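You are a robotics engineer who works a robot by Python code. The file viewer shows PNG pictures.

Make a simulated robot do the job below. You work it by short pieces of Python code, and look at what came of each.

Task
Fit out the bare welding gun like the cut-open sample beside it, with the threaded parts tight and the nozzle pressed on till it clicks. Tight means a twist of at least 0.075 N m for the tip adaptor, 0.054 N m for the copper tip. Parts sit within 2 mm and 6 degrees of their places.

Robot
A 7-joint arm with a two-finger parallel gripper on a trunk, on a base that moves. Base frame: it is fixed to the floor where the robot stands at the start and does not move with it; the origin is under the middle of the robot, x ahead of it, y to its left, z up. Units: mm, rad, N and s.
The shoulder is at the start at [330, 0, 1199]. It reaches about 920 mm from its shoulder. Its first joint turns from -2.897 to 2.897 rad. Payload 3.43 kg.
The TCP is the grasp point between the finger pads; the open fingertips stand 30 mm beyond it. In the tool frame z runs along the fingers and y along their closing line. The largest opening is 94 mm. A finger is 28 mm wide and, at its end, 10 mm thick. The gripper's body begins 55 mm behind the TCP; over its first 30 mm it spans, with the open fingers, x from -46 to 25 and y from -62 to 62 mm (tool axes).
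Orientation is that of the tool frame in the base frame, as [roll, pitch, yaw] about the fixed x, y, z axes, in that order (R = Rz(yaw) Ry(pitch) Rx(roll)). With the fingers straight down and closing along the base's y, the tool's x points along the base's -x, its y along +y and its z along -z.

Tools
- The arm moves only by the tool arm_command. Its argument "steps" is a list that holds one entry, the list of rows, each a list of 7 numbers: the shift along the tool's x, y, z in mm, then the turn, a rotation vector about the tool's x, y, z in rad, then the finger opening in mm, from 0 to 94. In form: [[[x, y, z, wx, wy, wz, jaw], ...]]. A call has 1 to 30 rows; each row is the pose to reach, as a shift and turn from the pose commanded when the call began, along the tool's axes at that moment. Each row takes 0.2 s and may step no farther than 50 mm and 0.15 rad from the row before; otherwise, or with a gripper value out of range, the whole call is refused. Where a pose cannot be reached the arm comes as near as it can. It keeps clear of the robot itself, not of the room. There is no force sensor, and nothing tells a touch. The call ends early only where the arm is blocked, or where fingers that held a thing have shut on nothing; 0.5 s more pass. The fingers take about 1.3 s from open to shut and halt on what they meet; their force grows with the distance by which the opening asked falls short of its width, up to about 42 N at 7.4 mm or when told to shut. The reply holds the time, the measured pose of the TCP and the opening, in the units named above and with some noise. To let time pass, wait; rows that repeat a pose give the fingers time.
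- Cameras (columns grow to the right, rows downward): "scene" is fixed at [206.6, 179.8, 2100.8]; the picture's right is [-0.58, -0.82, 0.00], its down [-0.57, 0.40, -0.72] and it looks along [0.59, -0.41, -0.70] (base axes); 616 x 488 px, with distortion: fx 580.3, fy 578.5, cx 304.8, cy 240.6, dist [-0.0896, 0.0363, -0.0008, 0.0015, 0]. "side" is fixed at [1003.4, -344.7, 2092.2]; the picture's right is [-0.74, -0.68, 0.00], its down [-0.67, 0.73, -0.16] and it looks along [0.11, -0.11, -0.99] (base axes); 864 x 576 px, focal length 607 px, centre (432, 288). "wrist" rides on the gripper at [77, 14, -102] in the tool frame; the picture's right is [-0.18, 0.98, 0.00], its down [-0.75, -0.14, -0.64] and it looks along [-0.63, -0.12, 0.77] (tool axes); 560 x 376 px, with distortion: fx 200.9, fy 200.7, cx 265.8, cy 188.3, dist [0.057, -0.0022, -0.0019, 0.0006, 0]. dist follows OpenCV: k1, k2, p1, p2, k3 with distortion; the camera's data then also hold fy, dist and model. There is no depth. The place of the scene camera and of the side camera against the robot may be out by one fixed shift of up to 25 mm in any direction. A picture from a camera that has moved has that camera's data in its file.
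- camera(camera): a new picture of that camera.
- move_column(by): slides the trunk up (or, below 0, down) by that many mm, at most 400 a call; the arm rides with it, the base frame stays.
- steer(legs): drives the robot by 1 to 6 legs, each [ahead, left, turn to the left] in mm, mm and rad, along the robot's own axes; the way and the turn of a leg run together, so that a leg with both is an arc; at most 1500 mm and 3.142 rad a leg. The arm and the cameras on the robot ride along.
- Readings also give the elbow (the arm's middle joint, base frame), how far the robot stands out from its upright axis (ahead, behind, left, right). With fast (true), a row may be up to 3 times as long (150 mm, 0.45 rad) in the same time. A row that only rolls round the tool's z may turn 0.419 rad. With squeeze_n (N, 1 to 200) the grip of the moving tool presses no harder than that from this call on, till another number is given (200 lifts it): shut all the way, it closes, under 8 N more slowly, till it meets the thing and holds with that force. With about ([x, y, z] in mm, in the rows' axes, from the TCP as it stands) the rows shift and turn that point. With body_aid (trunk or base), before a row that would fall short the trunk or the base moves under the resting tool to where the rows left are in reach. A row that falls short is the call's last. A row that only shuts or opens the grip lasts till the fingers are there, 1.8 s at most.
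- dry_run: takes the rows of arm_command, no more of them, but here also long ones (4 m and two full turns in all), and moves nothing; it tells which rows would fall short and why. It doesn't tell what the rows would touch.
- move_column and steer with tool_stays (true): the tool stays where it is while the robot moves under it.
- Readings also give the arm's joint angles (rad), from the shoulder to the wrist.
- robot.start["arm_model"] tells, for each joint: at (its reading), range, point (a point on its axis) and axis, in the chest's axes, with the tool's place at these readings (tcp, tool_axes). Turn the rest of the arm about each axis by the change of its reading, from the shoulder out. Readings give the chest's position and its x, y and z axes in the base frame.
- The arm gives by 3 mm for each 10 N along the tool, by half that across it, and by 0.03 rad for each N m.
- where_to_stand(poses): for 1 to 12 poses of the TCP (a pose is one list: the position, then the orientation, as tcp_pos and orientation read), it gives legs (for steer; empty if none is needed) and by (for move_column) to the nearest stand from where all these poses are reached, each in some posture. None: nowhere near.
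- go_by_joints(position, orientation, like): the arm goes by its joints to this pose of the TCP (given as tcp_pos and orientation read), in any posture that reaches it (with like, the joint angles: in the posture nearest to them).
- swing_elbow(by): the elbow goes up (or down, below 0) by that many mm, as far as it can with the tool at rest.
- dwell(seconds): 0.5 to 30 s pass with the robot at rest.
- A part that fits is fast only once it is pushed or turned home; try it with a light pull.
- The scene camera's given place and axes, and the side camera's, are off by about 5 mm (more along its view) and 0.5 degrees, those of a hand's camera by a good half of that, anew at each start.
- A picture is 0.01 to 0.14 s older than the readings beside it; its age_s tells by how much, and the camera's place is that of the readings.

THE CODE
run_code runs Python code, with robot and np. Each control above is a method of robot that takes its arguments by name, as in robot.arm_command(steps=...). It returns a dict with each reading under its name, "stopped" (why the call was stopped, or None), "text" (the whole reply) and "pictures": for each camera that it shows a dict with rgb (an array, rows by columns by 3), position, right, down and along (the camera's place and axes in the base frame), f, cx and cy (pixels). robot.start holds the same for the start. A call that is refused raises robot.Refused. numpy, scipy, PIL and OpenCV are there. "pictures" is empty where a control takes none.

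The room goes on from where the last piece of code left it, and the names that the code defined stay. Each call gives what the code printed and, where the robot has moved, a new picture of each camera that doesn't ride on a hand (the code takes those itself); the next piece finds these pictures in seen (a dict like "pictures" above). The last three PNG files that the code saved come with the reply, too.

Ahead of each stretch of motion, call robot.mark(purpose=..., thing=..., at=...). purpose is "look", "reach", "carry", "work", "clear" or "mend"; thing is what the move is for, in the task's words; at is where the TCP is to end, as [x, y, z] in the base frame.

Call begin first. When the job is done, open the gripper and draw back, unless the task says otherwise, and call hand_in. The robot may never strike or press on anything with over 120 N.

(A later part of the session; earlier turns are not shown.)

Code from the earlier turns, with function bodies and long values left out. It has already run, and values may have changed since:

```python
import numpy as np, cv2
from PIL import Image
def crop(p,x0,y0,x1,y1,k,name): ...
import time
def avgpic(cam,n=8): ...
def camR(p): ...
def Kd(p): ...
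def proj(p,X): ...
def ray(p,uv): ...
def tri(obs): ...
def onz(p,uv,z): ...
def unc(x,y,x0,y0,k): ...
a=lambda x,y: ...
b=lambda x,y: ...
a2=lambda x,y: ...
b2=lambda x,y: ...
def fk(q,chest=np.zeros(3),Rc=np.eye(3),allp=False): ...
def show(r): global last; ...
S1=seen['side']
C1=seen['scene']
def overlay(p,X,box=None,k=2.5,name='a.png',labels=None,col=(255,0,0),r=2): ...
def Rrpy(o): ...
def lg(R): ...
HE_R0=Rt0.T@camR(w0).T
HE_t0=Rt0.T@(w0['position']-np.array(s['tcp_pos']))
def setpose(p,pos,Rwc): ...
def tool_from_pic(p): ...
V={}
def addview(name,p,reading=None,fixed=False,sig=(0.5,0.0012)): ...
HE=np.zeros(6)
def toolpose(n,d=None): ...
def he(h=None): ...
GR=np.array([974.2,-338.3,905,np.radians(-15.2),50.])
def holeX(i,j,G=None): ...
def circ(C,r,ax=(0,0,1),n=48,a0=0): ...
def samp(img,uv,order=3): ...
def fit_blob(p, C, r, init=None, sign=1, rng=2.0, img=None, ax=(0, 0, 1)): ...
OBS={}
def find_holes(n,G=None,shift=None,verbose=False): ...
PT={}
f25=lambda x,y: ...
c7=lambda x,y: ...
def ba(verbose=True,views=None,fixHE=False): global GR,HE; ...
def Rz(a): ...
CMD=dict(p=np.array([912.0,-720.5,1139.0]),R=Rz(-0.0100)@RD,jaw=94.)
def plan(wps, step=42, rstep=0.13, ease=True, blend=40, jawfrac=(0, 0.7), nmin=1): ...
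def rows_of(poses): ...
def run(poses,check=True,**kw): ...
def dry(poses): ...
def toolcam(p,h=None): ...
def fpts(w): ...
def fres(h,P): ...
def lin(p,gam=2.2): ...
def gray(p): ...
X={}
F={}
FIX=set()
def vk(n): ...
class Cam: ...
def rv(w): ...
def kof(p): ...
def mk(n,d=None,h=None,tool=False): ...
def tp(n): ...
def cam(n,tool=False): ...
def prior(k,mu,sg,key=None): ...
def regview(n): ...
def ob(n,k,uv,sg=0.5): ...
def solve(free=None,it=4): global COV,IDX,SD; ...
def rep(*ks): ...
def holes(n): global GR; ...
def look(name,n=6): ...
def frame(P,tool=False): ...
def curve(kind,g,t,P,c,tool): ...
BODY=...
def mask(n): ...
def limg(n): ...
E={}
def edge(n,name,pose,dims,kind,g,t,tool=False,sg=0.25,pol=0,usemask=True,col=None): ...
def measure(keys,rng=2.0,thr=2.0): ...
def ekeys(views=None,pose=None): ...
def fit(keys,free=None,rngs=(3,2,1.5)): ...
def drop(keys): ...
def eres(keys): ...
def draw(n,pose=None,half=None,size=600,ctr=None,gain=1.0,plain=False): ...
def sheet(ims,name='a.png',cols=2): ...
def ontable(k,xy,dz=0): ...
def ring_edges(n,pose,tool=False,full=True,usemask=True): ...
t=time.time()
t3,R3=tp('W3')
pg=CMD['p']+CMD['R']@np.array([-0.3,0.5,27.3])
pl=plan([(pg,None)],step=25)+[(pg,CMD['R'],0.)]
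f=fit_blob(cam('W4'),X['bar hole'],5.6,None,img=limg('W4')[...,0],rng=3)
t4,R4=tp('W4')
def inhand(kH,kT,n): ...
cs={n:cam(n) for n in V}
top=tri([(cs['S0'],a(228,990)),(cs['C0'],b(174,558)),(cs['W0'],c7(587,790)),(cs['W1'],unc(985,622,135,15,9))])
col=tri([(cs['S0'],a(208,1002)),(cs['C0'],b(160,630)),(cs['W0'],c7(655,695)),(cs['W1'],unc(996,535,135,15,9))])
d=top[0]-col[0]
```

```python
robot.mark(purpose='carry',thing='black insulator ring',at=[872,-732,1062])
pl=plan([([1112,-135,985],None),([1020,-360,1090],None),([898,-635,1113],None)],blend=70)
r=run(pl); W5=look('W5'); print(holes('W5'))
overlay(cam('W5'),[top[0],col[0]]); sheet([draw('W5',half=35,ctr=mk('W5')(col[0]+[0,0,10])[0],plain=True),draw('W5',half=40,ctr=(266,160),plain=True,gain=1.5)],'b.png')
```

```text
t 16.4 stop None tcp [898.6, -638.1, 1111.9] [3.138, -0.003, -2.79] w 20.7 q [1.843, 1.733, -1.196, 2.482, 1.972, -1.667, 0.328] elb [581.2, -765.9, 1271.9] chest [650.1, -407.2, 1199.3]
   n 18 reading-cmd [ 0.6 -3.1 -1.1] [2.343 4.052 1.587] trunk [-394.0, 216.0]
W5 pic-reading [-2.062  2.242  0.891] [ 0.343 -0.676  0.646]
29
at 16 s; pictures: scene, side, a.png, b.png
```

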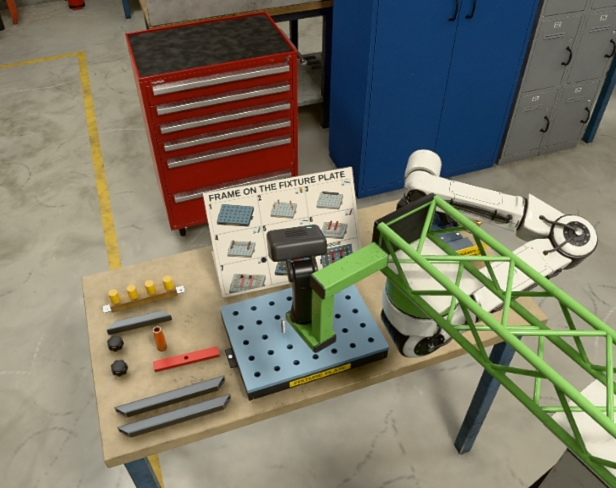

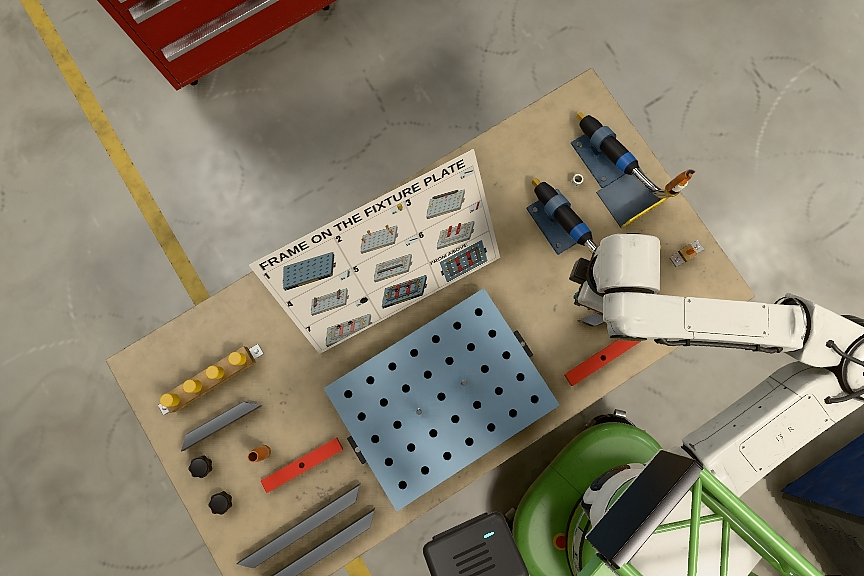

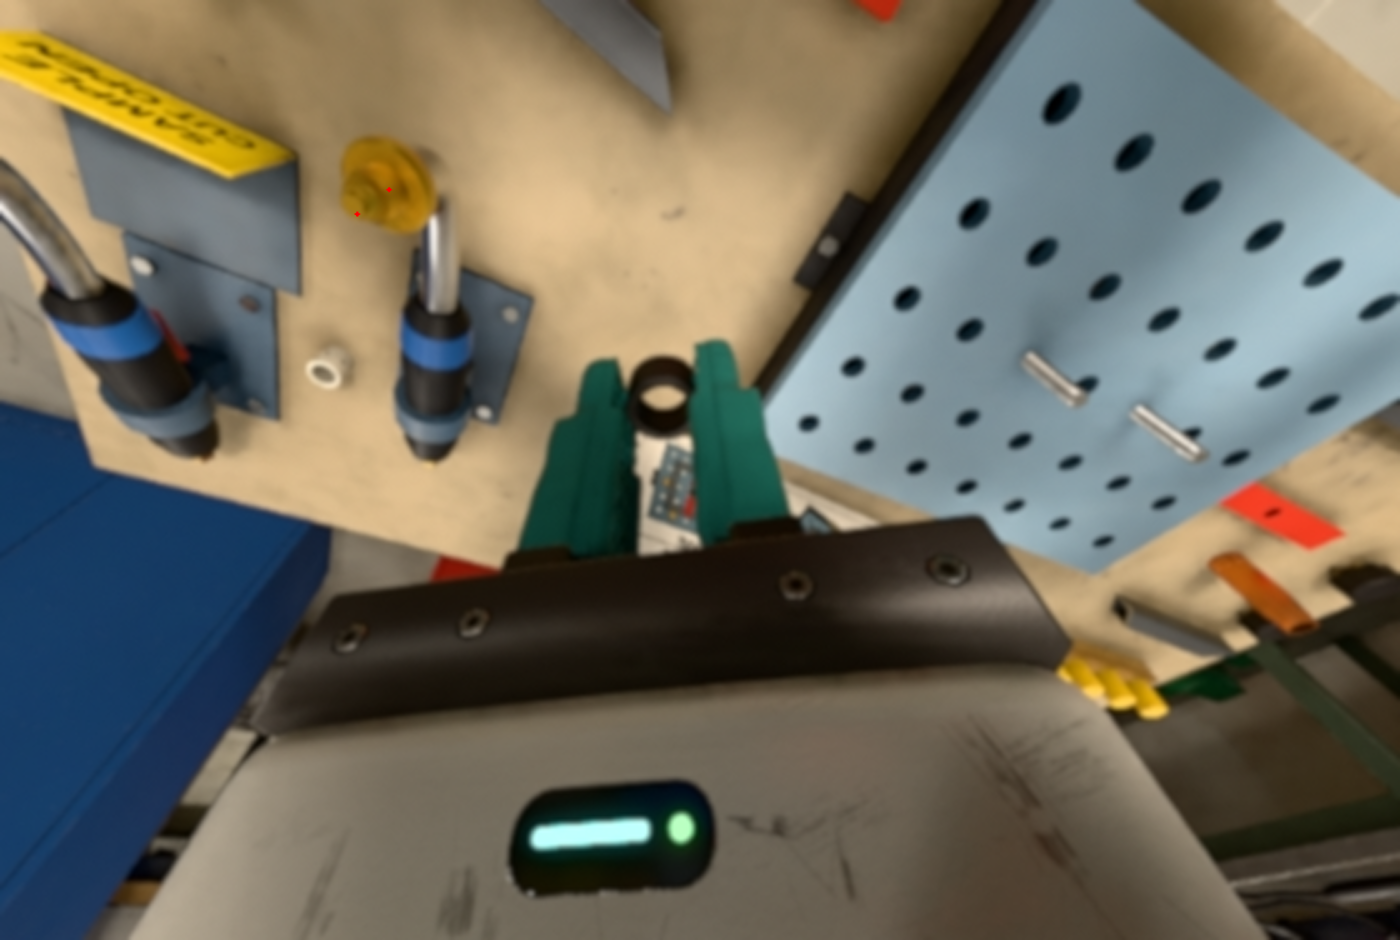

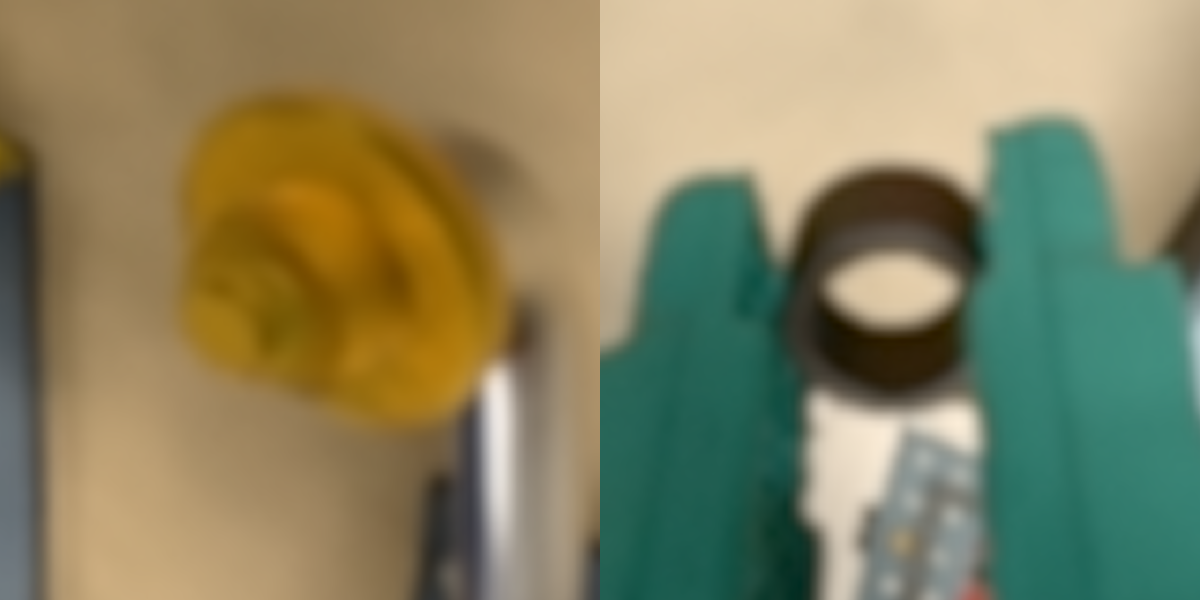

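```python
solve();rep('HE','v:W5','GR')
X['gun']=np.array([871,-732,1026.5,0,0]);prior('gun',X['gun'],[10,10,10,30,30])
X['gunD']=np.array([15,4,7,14,4,25.]);prior('gunD',X['gunD'],[2,2,1,2,1,4])
BL=(0,0,1)
def gun_edges(n,bot=(-85,85),far=(95,265),stud=True,spig=False):
    if bot: edge(n,'cbot','gun','gunD','arc',lambda D:(D[0],-D[1]),bot,col=BL)
    if far:
        for i,f in enumerate(far if isinstance(far,list) else [far]): edge(n,'cfar%d'%i,'gun','gunD','arc',lambda D:(D[0],0),f,col=BL)
    if stud: edge(n,'stop','gun','gunD','arc',lambda D:(D[4],D[5]),(100,260) if stud is True else stud,col=BL,sg=.4)
gun_edges('S0',stud=False);gun_edges('W1',stud=False);gun_edges('C0',far=[(95,135),(225,265)]);gun_edges('W5',far=[(95,145),(215,265)],stud=(120,240));gun_edges('W0',bot=None,far=None);E[('W0','gun','stop')]['col']=(1,.5,0)
ring_edges('W5','ringH',tool=True,full=False)
def ring_in(n,pose,tool=True):
    edge(n,'innear',pose,'ringD','arc',lambda D:(D[1],D[2]),(-45,45),pol=-1,tool=tool);edge(n,'infar',pose,'ringD','arc',lambda D:(D[1],0),(135,225),pol=-1,tool=tool)
ring_in('W5','ringH')
# bolts of the gun stands as tie points
for k,w5,w1,s0 in[('b1',(511,313),(667,305),a2(244,776)),('b2',(484,412),(660,408),a2(124,599)),('b3',(250,302),(468,374),a2(468,444)),('b4',(143,265),(396,370),None)]:
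    X[k]=onz(cam('W5'),f25(*w5),864)
    ob('W5',k,f25(*w5),.5);ob('W1',k,f25(*w1),.5)
    if s0 is not None: ob('S0',k,s0,.4)
ob('W5','plate c2',f25(534,297));ob('W5','plate c1',f25(497,425));ob('W5','diff top',f25(324,372));ob('W5','plate2 c1',f25(280,420))
print(fit(ekeys(pose=['gun','ringH'])));rep('HE','gun','gunD','ringH','ringD','tz','v:W1','v:W5','diff top');eres(ekeys(pose=['gun','ringH']))
sheet([draw(n,'gun',size=450) for n in['S0','C0','W0','W1','W5']]+[draw('W5','ringH',size=450)],cols=3)
```

```text
HE [ 0.67  1.22  0.34  0.11 -1.44  0.18] +- [0.67 0.22 1.14 0.91 1.03 1.  ]
v:W5 [ 0.54  0.14 -0.16  0.24 -0.31 -0.29] +- [0.35 0.29 0.31 0.87 0.98 0.71]
GR [ 952.94 -339.76  907.17 -265.33   50.01] +- [0.69 0.29 1.18 0.86 0.02]
136.92239720811605
HE [ 0.63  1.22  0.36  0.07 -1.32  0.2 ] +- [0.66 0.22 1.13 0.9  1.01 0.99]
gun [ 872.08 -732.27 1025.4    -4.87    4.51] +- [ 0.77  0.37  1.37 16.3  21.16]
gunD [13.53  5.46  7.   14.    3.72 23.49] +- [0.08 0.63 1.   2.   0.61 1.63]
ringH [-0.43 -0.19 34.9  -1.66  0.97] +- [0.75 0.18 1.32 7.73 6.79]
ringD [10.63  7.93 14.28] +- [0.07 0.06 0.26]
tz [856.81] +- [1.33]
v:W1 [-0.36 -0.03 -0.02 -0.11  0.65  0.11] +- [0.37 0.34 0.34 0.9  0.93 0.7 ]
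v:W5 [ 0.54  0.17 -0.02 -0.09 -0.45 -0.2 ] +- [0.32 0.29 0.29 0.84 0.93 0.69]
diff top [1044.67 -863.99  878.89] +- [1.37 1.27 2.39]
   ('W4', 'ringH', 'bot') 13 mean -0.07 sd 0.21
   ('W4', 'ringH', 'topfar') 9 mean 0.04 sd 0.16
   ('W4', 'ringH', 'topnear') 4 mean 0.04 sd 0.17
   ('W4', 'ringH', 'in') 18 mean -0.07 sd 0.16
   ('S0', 'gun', 'cbot') 21 mean 0.08 sd 0.49
   ('S0', 'gun', 'cfar0') 21 mean -0.18 sd 0.16
   ('W1', 'gun', 'cbot') 21 mean -0.03 sd 0.12
   ('W1', 'gun', 'cfar0') 21 mean -0.02 sd 0.39
   ('C0', 'gun', 'cbot') 21 mean -0.12 sd 0.26
   ('C0', 'gun', 'cfar0') 5 mean -0.11 sd 1.07
   ('C0', 'gun', 'cfar1') 3 mean -0.26 sd 0.06
   ('C0', 'gun', 'stop') 19 mean 0.35 sd 0.78
   ('W5', 'gun', 'cbot') 18 mean -0.01 sd 0.42
   ('W5', 'gun', 'cfar0') 6 mean 0.00 sd 0.13
   ('W5', 'gun', 'cfar1') 6 mean 0.27 sd 0.58
   ('W5', 'gun', 'stop') 15 mean -0.01 sd 0.16
   ('W5', 'ringH', 'bot') 16 mean 0.08 sd 0.19
   ('W5', 'ringH', 'topfar') 9 mean 0.21 sd 0.25
   ('W5', 'ringH', 'innear') 11 mean 0.21 sd 0.13
   ('W5', 'ringH', 'infar') 11 mean -0.04 sd 0.16
at 16 s; pictures: a.png
```

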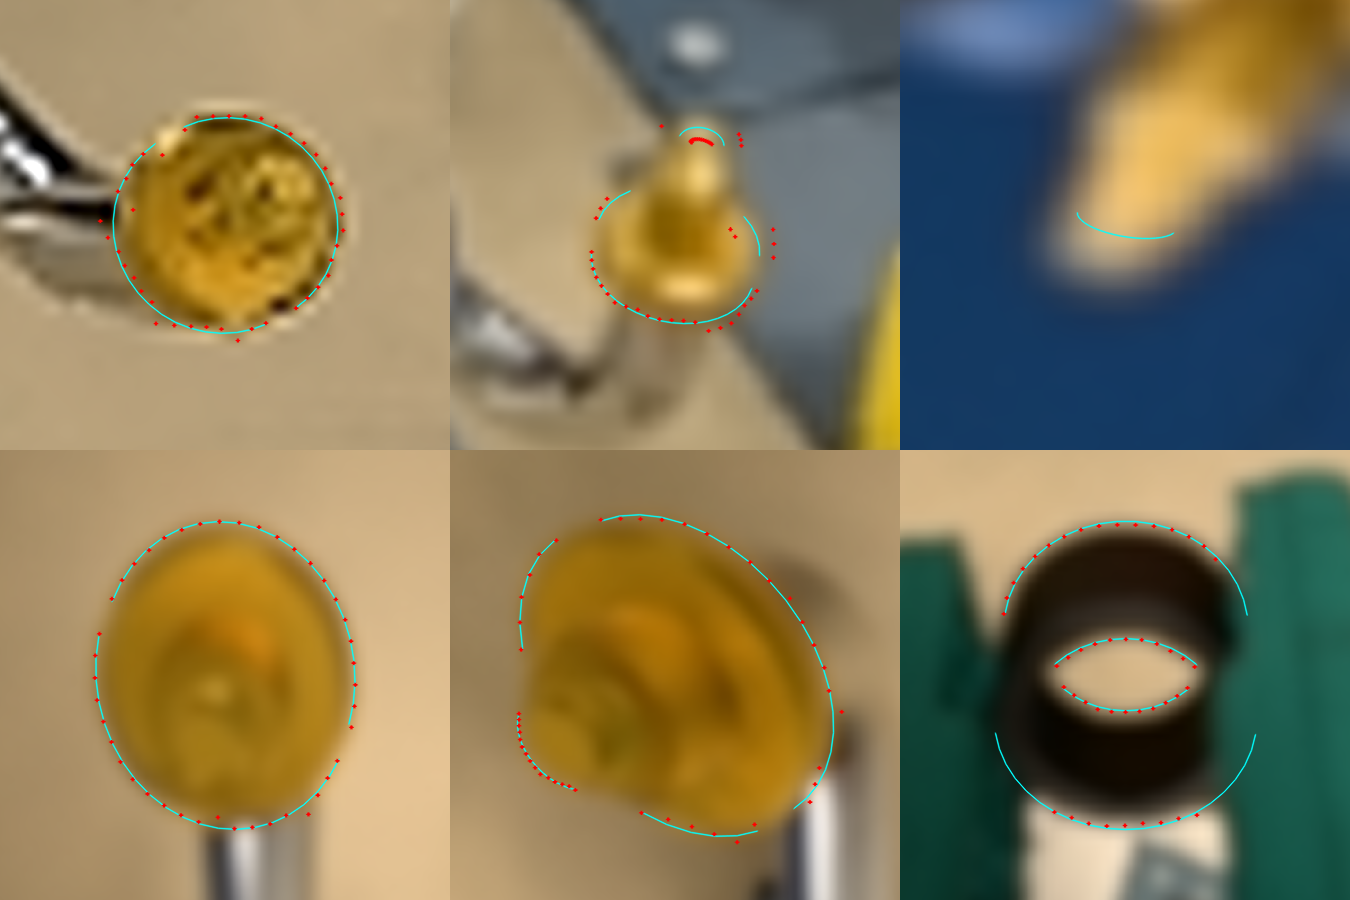

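```python
drop([('C0','gun','cfar0'),('C0','gun','cfar1')]);E[('C0','gun','stop')]['col']=(-1,-.5,0);E[('W0','gun','stop')]['col']=(-1,-.5,0)
prior('gun',[872,-732,1026,0,0],[10,10,10,3,3])
pl=plan([([872,-731.5,1116],None)],step=35)
r=run(pl); W6=look('W6'); print(holes('W6'))
overlay(cam('W6'),[X[k] for k in('b1','b2','b3','b4','diff top','plate c2')]); sheet([draw('W6',half=30,ctr=(266,125),plain=True),draw('W6',half=40,ctr=(266,160),plain=True,gain=1.5)],'b.png')
```

```text
t 17.9 stop None tcp [872.5, -733.5, 1114.9] [3.14, -0.003, -2.79] w 20.7 q [1.986, 1.738, -1.262, 2.307, 1.906, -1.682, 0.005] elb [532.2, -749.5, 1275.0] chest [650.0, -407.2, 1199.7]
   n 5 reading-cmd [ 0.5 -2.  -1.1] [0.465 3.365 1.59 ] trunk [-394.0, 216.0]
W6 pic-reading [-0.947  2.532  0.388] [ 1.033 -0.157  0.78 ]
25
at 18 s; pictures: scene, side, a.png, b.png
```

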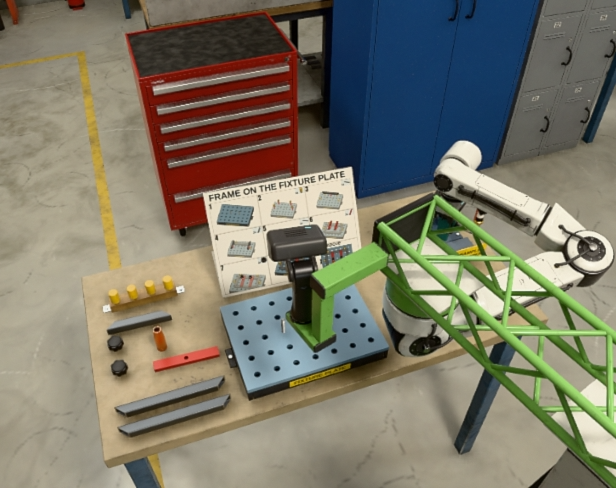

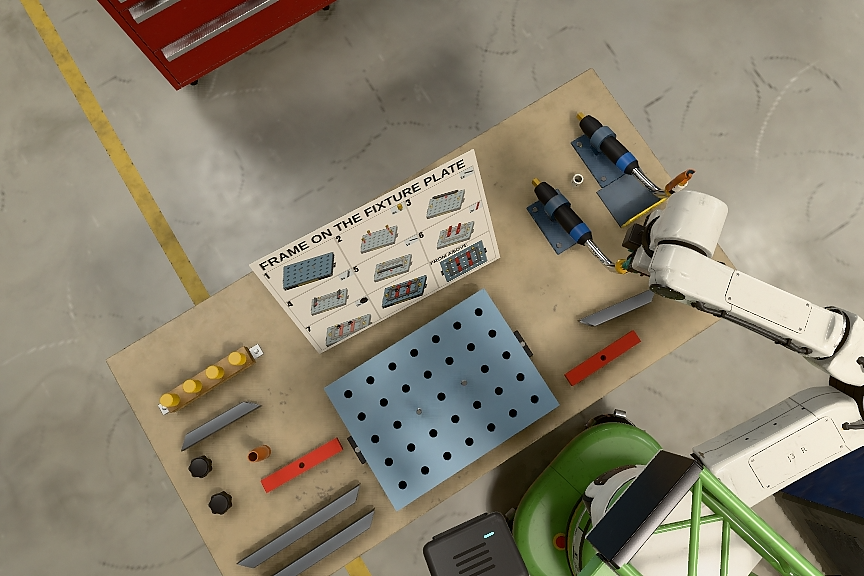

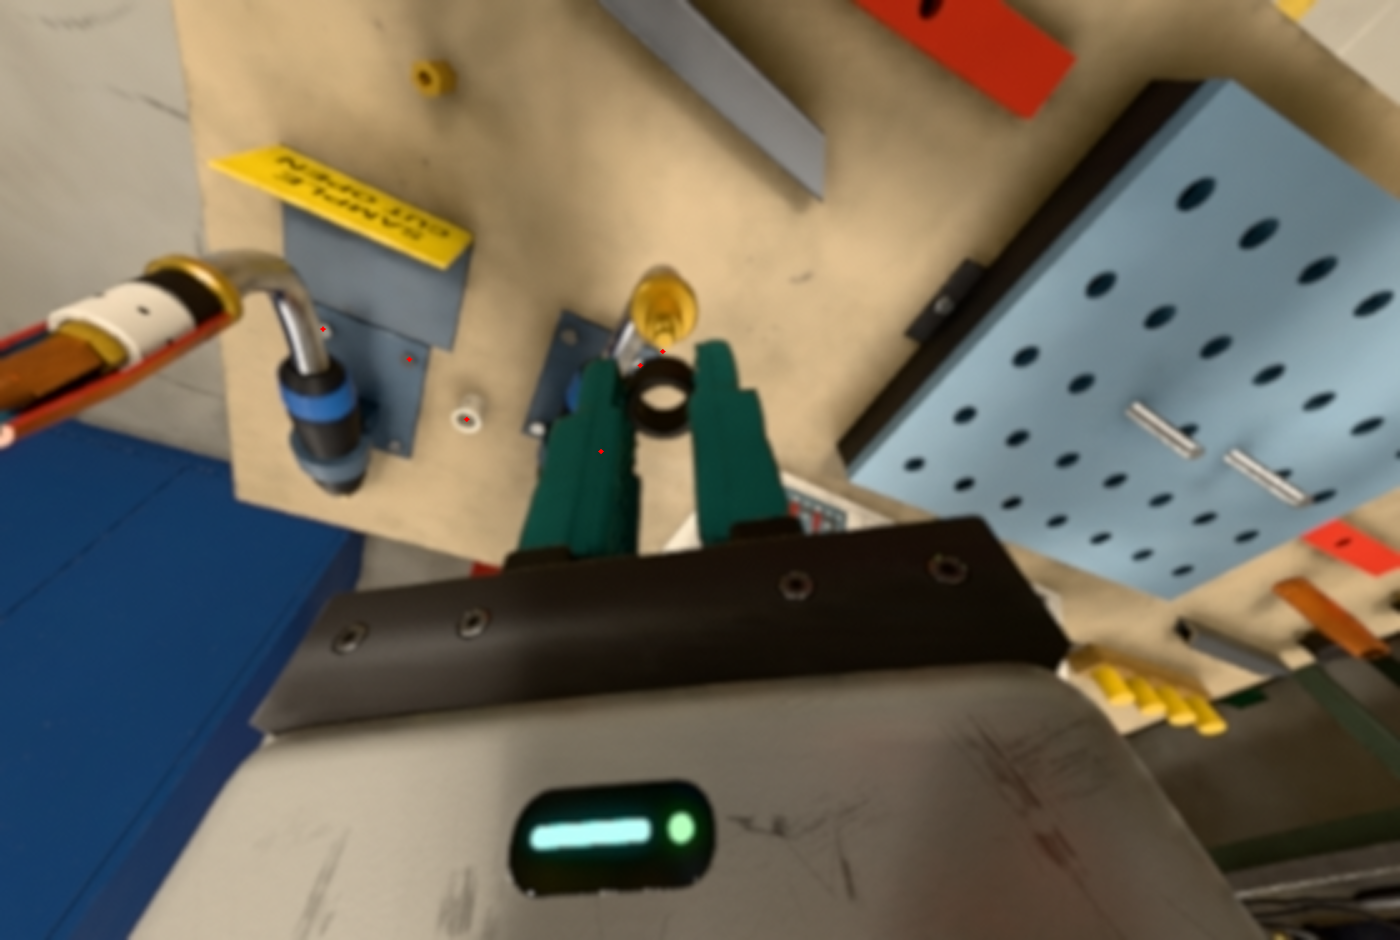

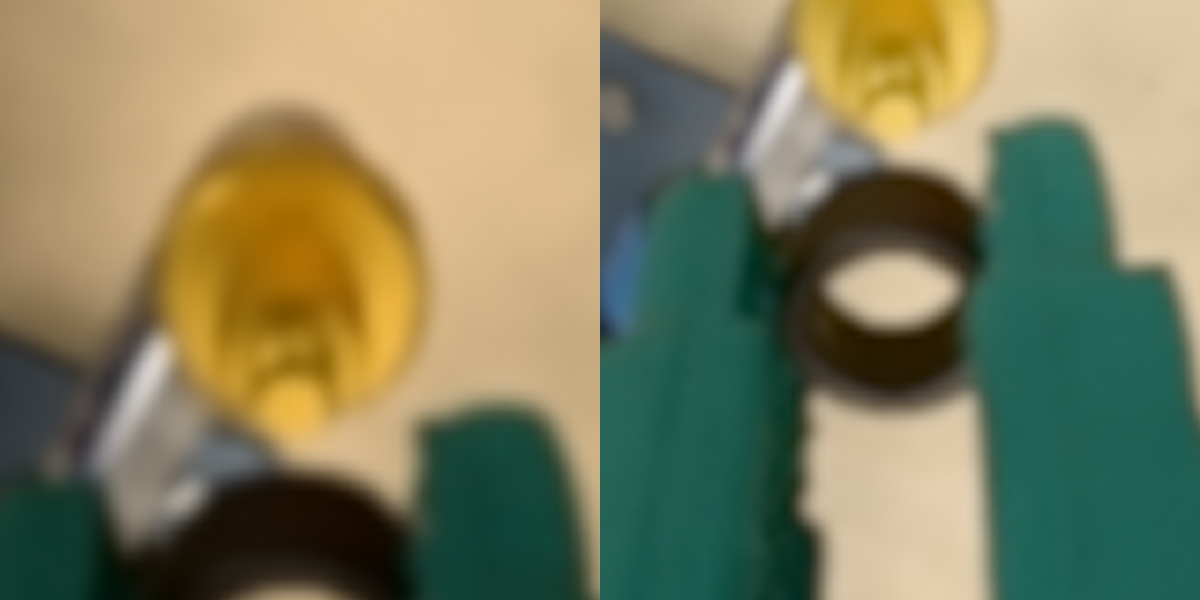

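```python
solve()
gun_edges('W6',bot=None,far=None,stud=(130,230))
edge('W6','cb1','gun','gunD','arc',lambda D:(D[0],-D[1]),(-88,-35),col=BL);edge('W6','cf1','gun','gunD','arc',lambda D:(D[0],0),(205,268),col=BL);edge('W6','cf2','gun','gunD','arc',lambda D:(D[0],0),(70,150),col=(-1,-.3,1),sg=.4)
edge('W6','stopn','gun','gunD','arc',lambda D:(D[4],D[5]),(-100,100),col=(-1,-1,0),sg=.4)
ring_edges('W6','ringH',tool=True,full=False);ring_in('W6','ringH')
ob('W6','adaptor top',f25(424,77),.4);ob('W6','diff top',f25(466,420));ob('W6','sign bl',f25(474,236))
print(fit(ekeys(pose=['gun','ringH'])));rep('HE','gun','gunD','ringH','ringD','tz','v:W6','adaptor top');eres(ekeys(['W6','C0','W0']))
def rel(n,k='gun',kH=None,dz=0):
    def f():
        t,R=tp(n);p=R.T@(X[k][:3]+[0,0,dz]-t)
        return p-(X[kH][:3] if kH else 0)
    p=f();J=np.zeros((3,len(COV)))
    for b_ in [vk(n),k]+([kH] if kH else []):
        if b_ in IDX:
            for j in range(len(X[b_])): X[b_][j]+=1e-3;J[:,IDX[b_][j]]=(f()-p)*1e3;X[b_][j]-=1e-3
    t,R=tp(n);print(n,k,'in tool minus',kH,p.round(2),'+-',np.sqrt(np.diag(J@COV@J.T)).round(2),'world',(R@p).round(2),'tool-cmd',(t-V[n]['cmd']['p']).round(2),'tilt',(R[:,2]*1000)[:2].round(1));return R@p
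rel('W6','gun','ringH')
sheet([draw(n,'gun',size=450) for n in['S0','C0','W0','W1','W5','W6']],cols=3);crop(W6,0,90,130,190,10,'b.png')
```

```text
162.92902490743353
HE [ 0.69  1.23  0.27 -0.12 -1.35  0.47] +- [0.64 0.2  1.12 0.75 0.8  0.87]
gun [ 871.76 -732.01 1026.67   -0.22   -0.16] +- [0.71 0.3  1.23 2.9  2.83]
gunD [13.4   5.76  7.   14.    2.88 24.48] +- [0.07 0.48 1.   2.   0.17 0.49]
ringH [-0.52 -0.19 34.96 -3.96  0.78] +- [0.74 0.18 1.3  7.37 6.26]
ringD [10.63  7.91 14.19] +- [0.07 0.06 0.24]
tz [856.83] +- [1.31]
v:W6 [ 0.14  0.16  0.01  0.56  0.35 -0.83] +- [0.32 0.27 0.29 0.75 0.8  0.61]
adaptor top [ 831.01 -861.32  886.7 ] +- [0.79 0.78 1.87]
   ('C0', 'ringT', 'bot') 20 mean 0.03 sd 0.11
   ('C0', 'ringT', 'topfar') 21 mean 0.13 sd 0.09
   ('C0', 'gun', 'cbot') 21 mean -0.26 sd 0.27
   ('C0', 'gun', 'stop') 20 mean -0.04 sd 0.17
   ('W0', 'gun', 'stop') 20 mean 0.04 sd 0.20
   ('W6', 'gun', 'stop') 9 mean 0.38 sd 0.52
   ('W6', 'gun', 'cb1') 6 mean 0.08 sd 0.11
   ('W6', 'gun', 'cf1') 7 mean -0.09 sd 0.12
   ('W6', 'gun', 'cf2') 9 mean 0.78 sd 0.52
   ('W6', 'gun', 'stopn') 25 mean 0.09 sd 0.19
   ('W6', 'ringH', 'bot') 15 mean 0.16 sd 0.20
   ('W6', 'ringH', 'topfar') 9 mean 0.14 sd 0.10
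   ('W6', 'ringH', 'innear') 11 mean 0.18 sd 0.15
   ('W6', 'ringH', 'infar') 11 mean -0.03 sd 0.15
W6 gun in tool minus ringH [ 0.61  0.16 53.47] +- [0.47 0.17 0.92] world [ -0.83   0.02 -53.47] tool-cmd [ 0.16 -0.58 -0.9 ] tilt [-3.6  1.5]
at 18 s; pictures: a.png, b.png
```

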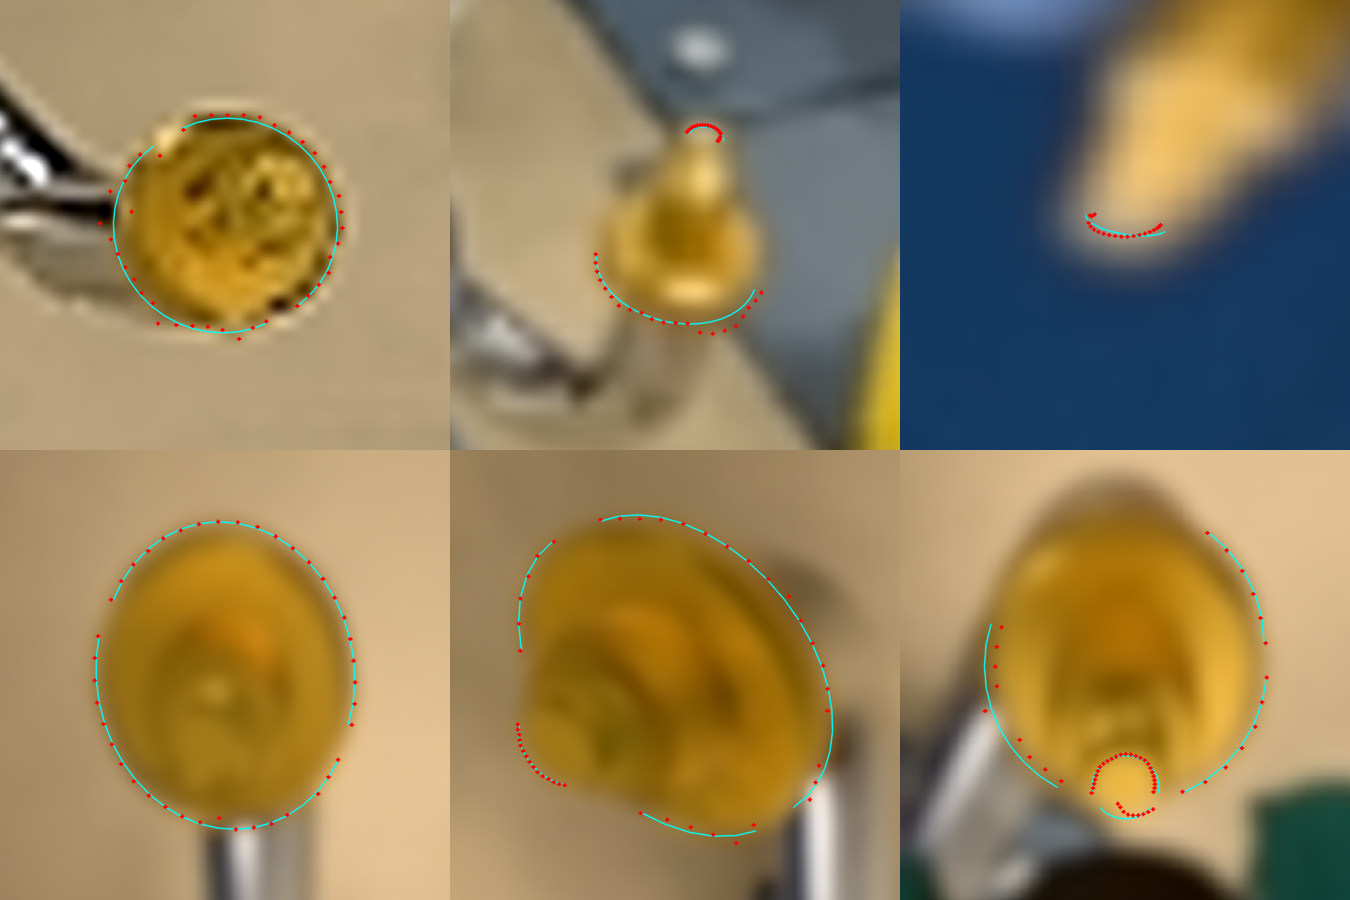

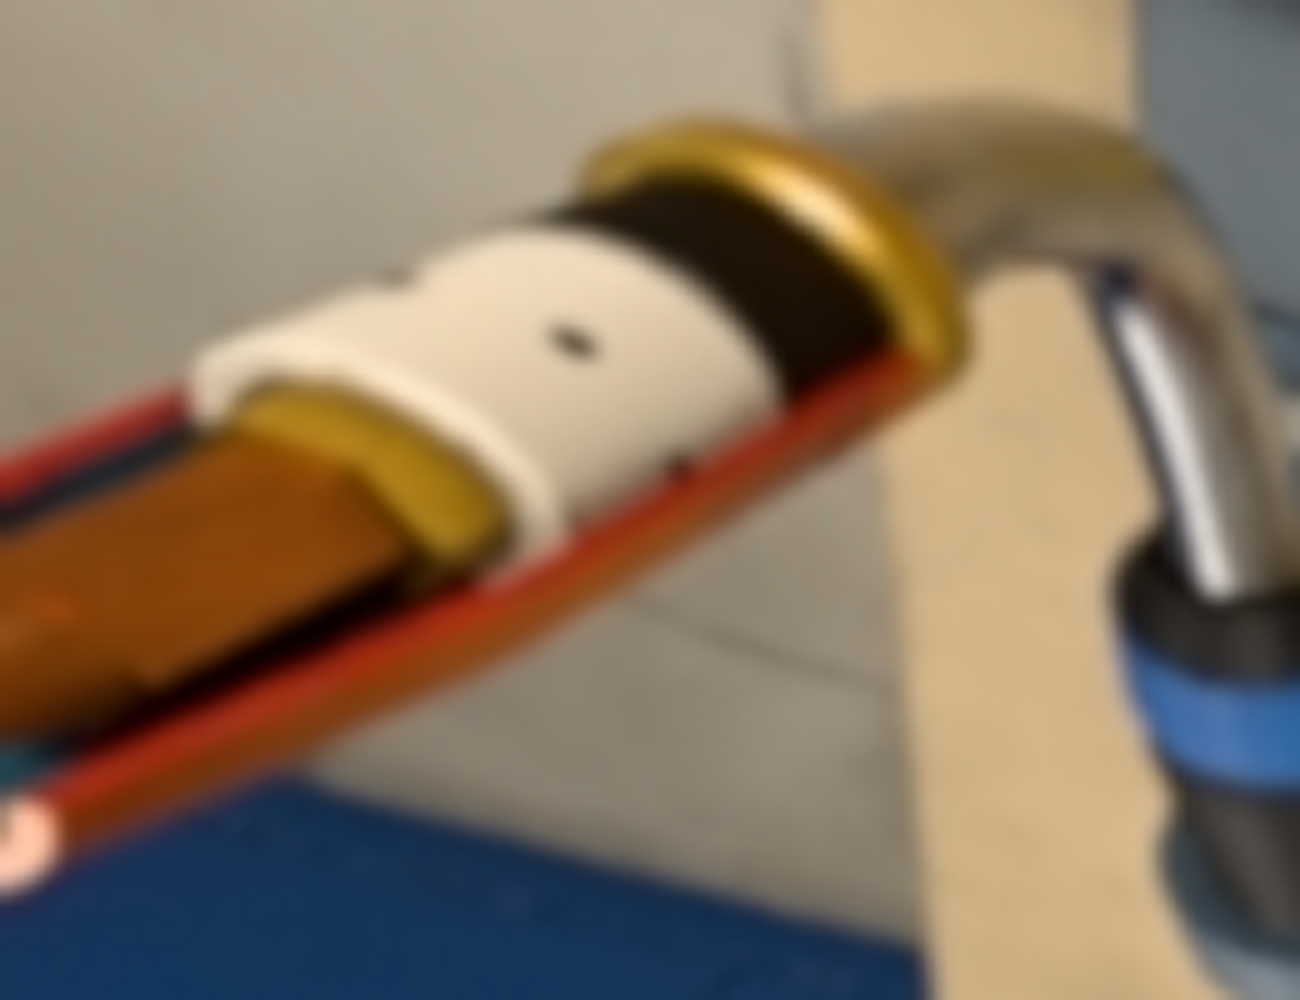

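```python
drop([('W6','gun','cf2')])
pl=plan([(CMD['p']+[-0.8,0,-36],None)],step=25)
r=run(pl); W7=look('W7'); print(holes('W7'));solve()
def collar_edges(n,l=(-88,-35),r_=(35,60),f=(235,268)):
    if l: edge(n,'cb1','gun','gunD','arc',lambda D:(D[0],-D[1]),l,col=BL)
    if f: edge(n,'cf1','gun','gunD','arc',lambda D:(D[0],0),f,col=BL)
collar_edges('W7');ring_edges('W7','ringH',tool=True,full=False)
fit(ekeys(['W7']));eres(ekeys(['W7']));rel('W7','gun','ringH',14)
sheet([draw('W7',half=35,ctr=(266,150)),draw('W7',half=35,ctr=(266,150),plain=True,gain=1.3)])
```

```text
t 19.1 stop None tcp [870.7, -733.2, 1079.7] [3.138, -0.003, -2.79] w 20.7 q [1.993, 1.681, -1.34, 2.346, 1.813, -1.658, 0.014] elb [528.7, -755.9, 1247.5] chest [650.0, -407.2, 1199.7]
   n 4 reading-cmd [-0.5 -1.7 -0.3] [2.343 4.052 1.587] trunk [-394.0, 216.0]
W7 pic-reading [-1.596  0.924 -0.023] [ 1.084 -0.362  0.728]
21
   ('W7', 'gun', 'cb1') 4 mean 0.05 sd 0.06
   ('W7', 'ringH', 'bot') 16 mean -0.07 sd 0.29
   ('W7', 'ringH', 'topfar') 9 mean 0.12 sd 0.09
W7 gun in tool minus ringH [-1.11 -0.34  4.01] +- [0.47 0.2  0.92] world [ 1.14  0.07 -4.01] tool-cmd [-0.99 -0.8  -0.52] tilt [-3.7  2.5]
at 19 s; pictures: scene, side, a.png
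```

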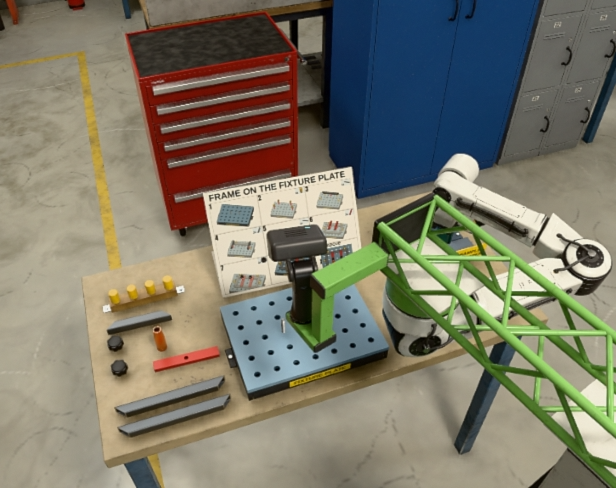

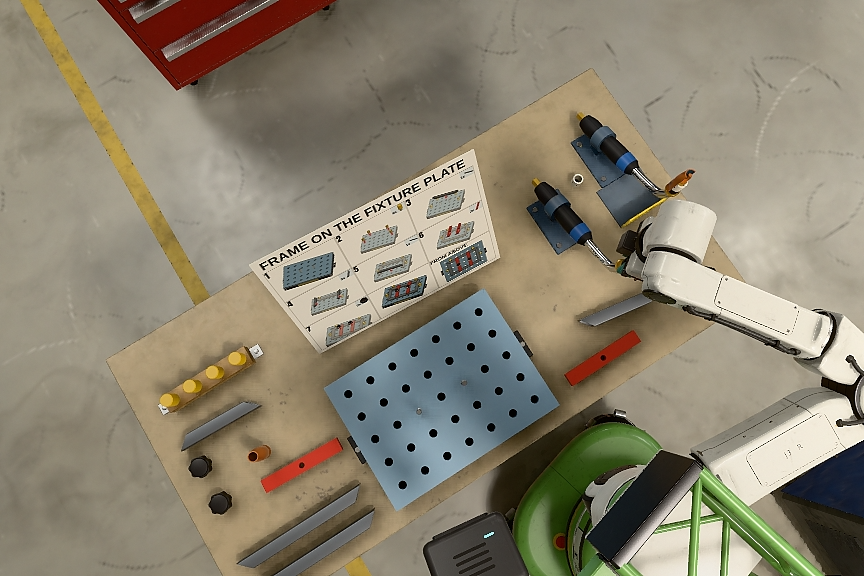

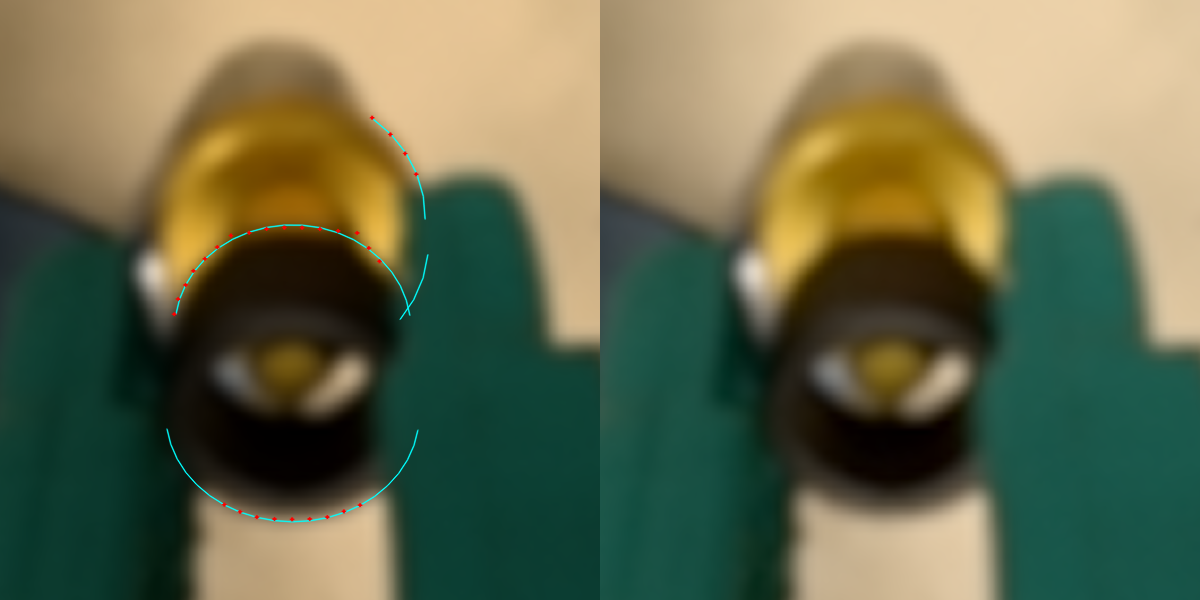

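```python
p0=CMD['p'].copy();R0=CMD['R']
r=run([(p0+[0.9,0,-1.5],R0,0.),(p0+[0.9,0,-5],R0,0.),(p0+[0.9,0,-9],R0,0.)])
if r['tcp_pos'][2]-CMD['p'][2]<1.0:
    r=run([(p0+[0.9,0,-13],R0,0.),(p0+[0.9,0,-17],R0,0.),(p0+[0.9,0,-20],R0,0.)])
W8=look('W8'); print(holes('W8'));solve()
collar_edges('W8');ring_edges('W8','ringH',tool=True,full=False)
fit(ekeys(['W8']));eres(ekeys(['W8']));rel('W8','gun','ringH',0)
sheet([draw('W8',half=35,ctr=(266,150)),draw('W8',half=35,ctr=(266,150),plain=True,gain=1.3)])
```

```text
t 20.1 stop None tcp [872.0, -734.1, 1070.1] [3.138, -0.005, -2.79] w 20.7 q [1.988, 1.667, -1.363, 2.349, 1.787, -1.653, 0.017] elb [530.9, -756.3, 1243.5] chest [650.0, -407.2, 1199.7]
   n 3 reading-cmd [-0.1 -2.6 -0.9] [1.656 5.93  1.584] trunk [-394.0, 216.0]
t 20.9 stop None tcp [872.3, -732.4, 1062.5] [3.14, -0.003, -2.79] w 20.7 q [1.99, 1.651, -1.384, 2.356, 1.761, -1.646, 0.021] elb [530.4, -757.0, 1237.8] chest [649.9, -407.2, 1199.8]
   n 3 reading-cmd [ 0.2 -0.9  2.5] [0.465 3.365 1.59 ] trunk [-394.0, 216.0]
W8 pic-reading [-1.468  0.362 -1.099] [ 2.261  1.195 -0.457]
19
   ('W8', 'ringH', 'bot') 6 mean -0.94 sd 0.50
   ('W8', 'ringH', 'topfar') 9 mean -0.17 sd 0.24
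W8 gun in tool minus ringH [0.35 0.5  0.39] +- [0.47 0.26 0.93] world [-0.5   0.35 -0.38] tool-cmd [-0.29 -0.96  1.84] tilt [-3.7  1.3]
at 21 s; pictures: scene, side, a.png
```

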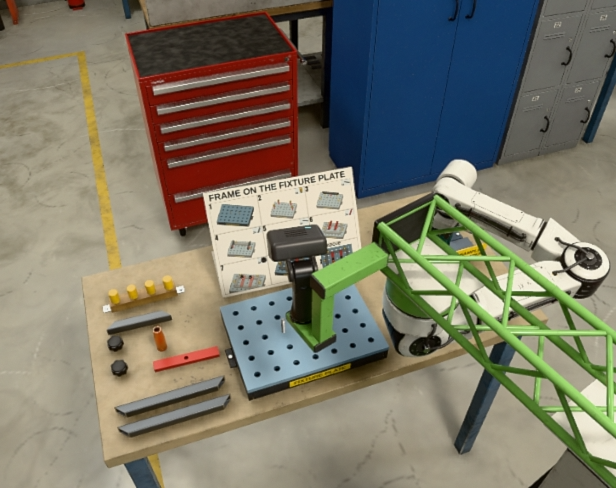

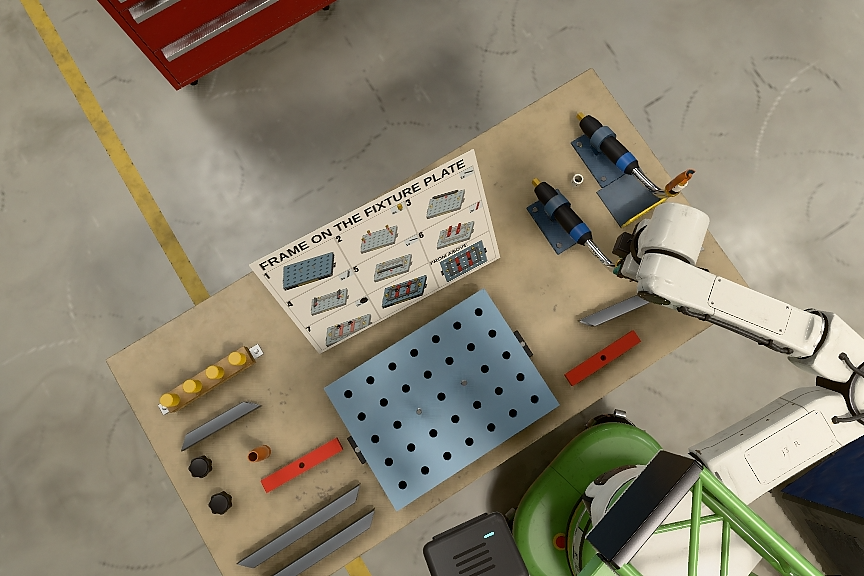

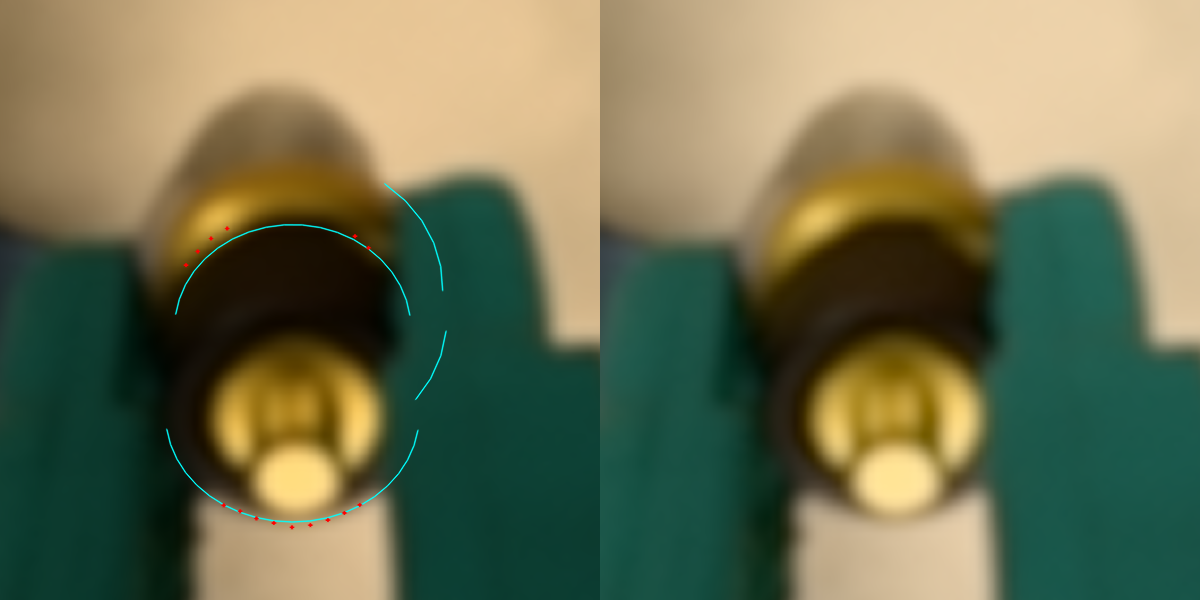

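```python
drop(ekeys(['W8']))
edge('W8','stop','gun','gunD','arc',lambda D:(D[4],D[5]),(0,352),col=(-1,-1,0),sg=.3)
def contact(key,n,kH,dzf,blocks=(),sg=0.2,sxy=0.5):
    def fn(d,G,H_,*Ds):
        t,R=V[n]['p0']+d[:3],rv(d[3:]/1000)@V[n]['R0'];p=R.T@(G[:3]+[0,0,dzf(*Ds)]-t)-H_[:3];return p/[sxy,sxy,sg]
    F[key]=([vk(n),'gun',kH]+list(blocks),fn,False)
contact('c8','W8','ringH',lambda:0.)
fit(ekeys(['W8']));eres(ekeys(['W8']));rel('W8','gun','ringH',0);rep('HE','gun','gunD','tz','ringH')
sheet([draw(n,half=h,ctr=mk(n)(X['adaptor top']-[0,0,12])[0],plain=True,size=450) for n,h in[('S0',12),('C0',12),('W0',14),('W1',16),('W6',16),('W8',18)]],cols=3)
def wire(n_img,t,R,boxes,ctr,half=70,size=700):
    p=n_img;c=proj(p,t+R@np.array(ctr))[0];k=size/2/half;M=np.array([[k,0,size/2-k*c[0]],[0,k,size/2-k*c[1]]])
    im=cv2.warpAffine(p['rgb'],M,(size,size),flags=cv2.INTER_CUBIC);im=(255*(im/255)**.7).astype(np.uint8)
    for B,colr in boxes:
        q=proj(p,t+np.array(B)@R.T)*k+M[:,2];cv2.polylines(im,[np.round(q*16).astype(np.int32)],True,colr,1,cv2.LINE_AA,4)
    return im
def rect(x0,x1,y,z): return [[x0,-y,z],[x1,-y,z],[x1,y,z],[x0,y,z]]
BX=[(rect(-46,25,62,-55),(255,0,0)),(rect(-46,25,62,-85),(255,255,0)),(circ([0,0,-125],40),(0,255,255)),(circ([0,0,-205],55),(255,0,255)),([[77,14,-102],[0,0,-102],[0,0,30],[0,0,-102]],(0,255,0))]
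def fx(n,p): q=cam(n);q['rgb']=p['rgb'];q.pop('rgbf',None);return q
S8=seen['side'];C8=seen['scene']
sheet([wire(fx('S0',S1),*tp('W1'),BX,[0,0,-100]),wire(fx('S0',S8),*tp('W8'),BX,[0,0,-100]),wire(cam('C0'),*tp('W0'),BX,[0,0,-100]),wire(fx('C0',C1),*tp('W1'),BX,[0,0,-100],half=45)],'b.png')
```

```text
('W8', 'gun', 'stop') 44 mean 0.01 sd 0.09
W8 gun in tool minus ringH [0.48 0.46 0.06] +- [0.22 0.15 0.19] world [-0.61  0.26 -0.06] tool-cmd [-0.28 -0.93  1.83] tilt [-3.7  1.3]
HE [ 0.64  1.27  0.32  0.05 -1.21  0.73] +- [0.63 0.19 1.11 0.61 0.62 0.75]
gun [ 871.71 -732.11 1026.63   -0.39   -0.49] +- [0.67 0.27 1.17 2.89 2.69]
gunD [13.42  5.88  7.   14.    2.95 24.07] +- [0.06 0.45 1.   2.   0.09 0.38]
tz [856.7] +- [1.21]
ringH [-0.59 -0.21 35.14 -5.31  0.6 ] +- [0.66 0.17 1.16 7.11 6.2 ]
at 21 s; pictures: a.png, b.png
```

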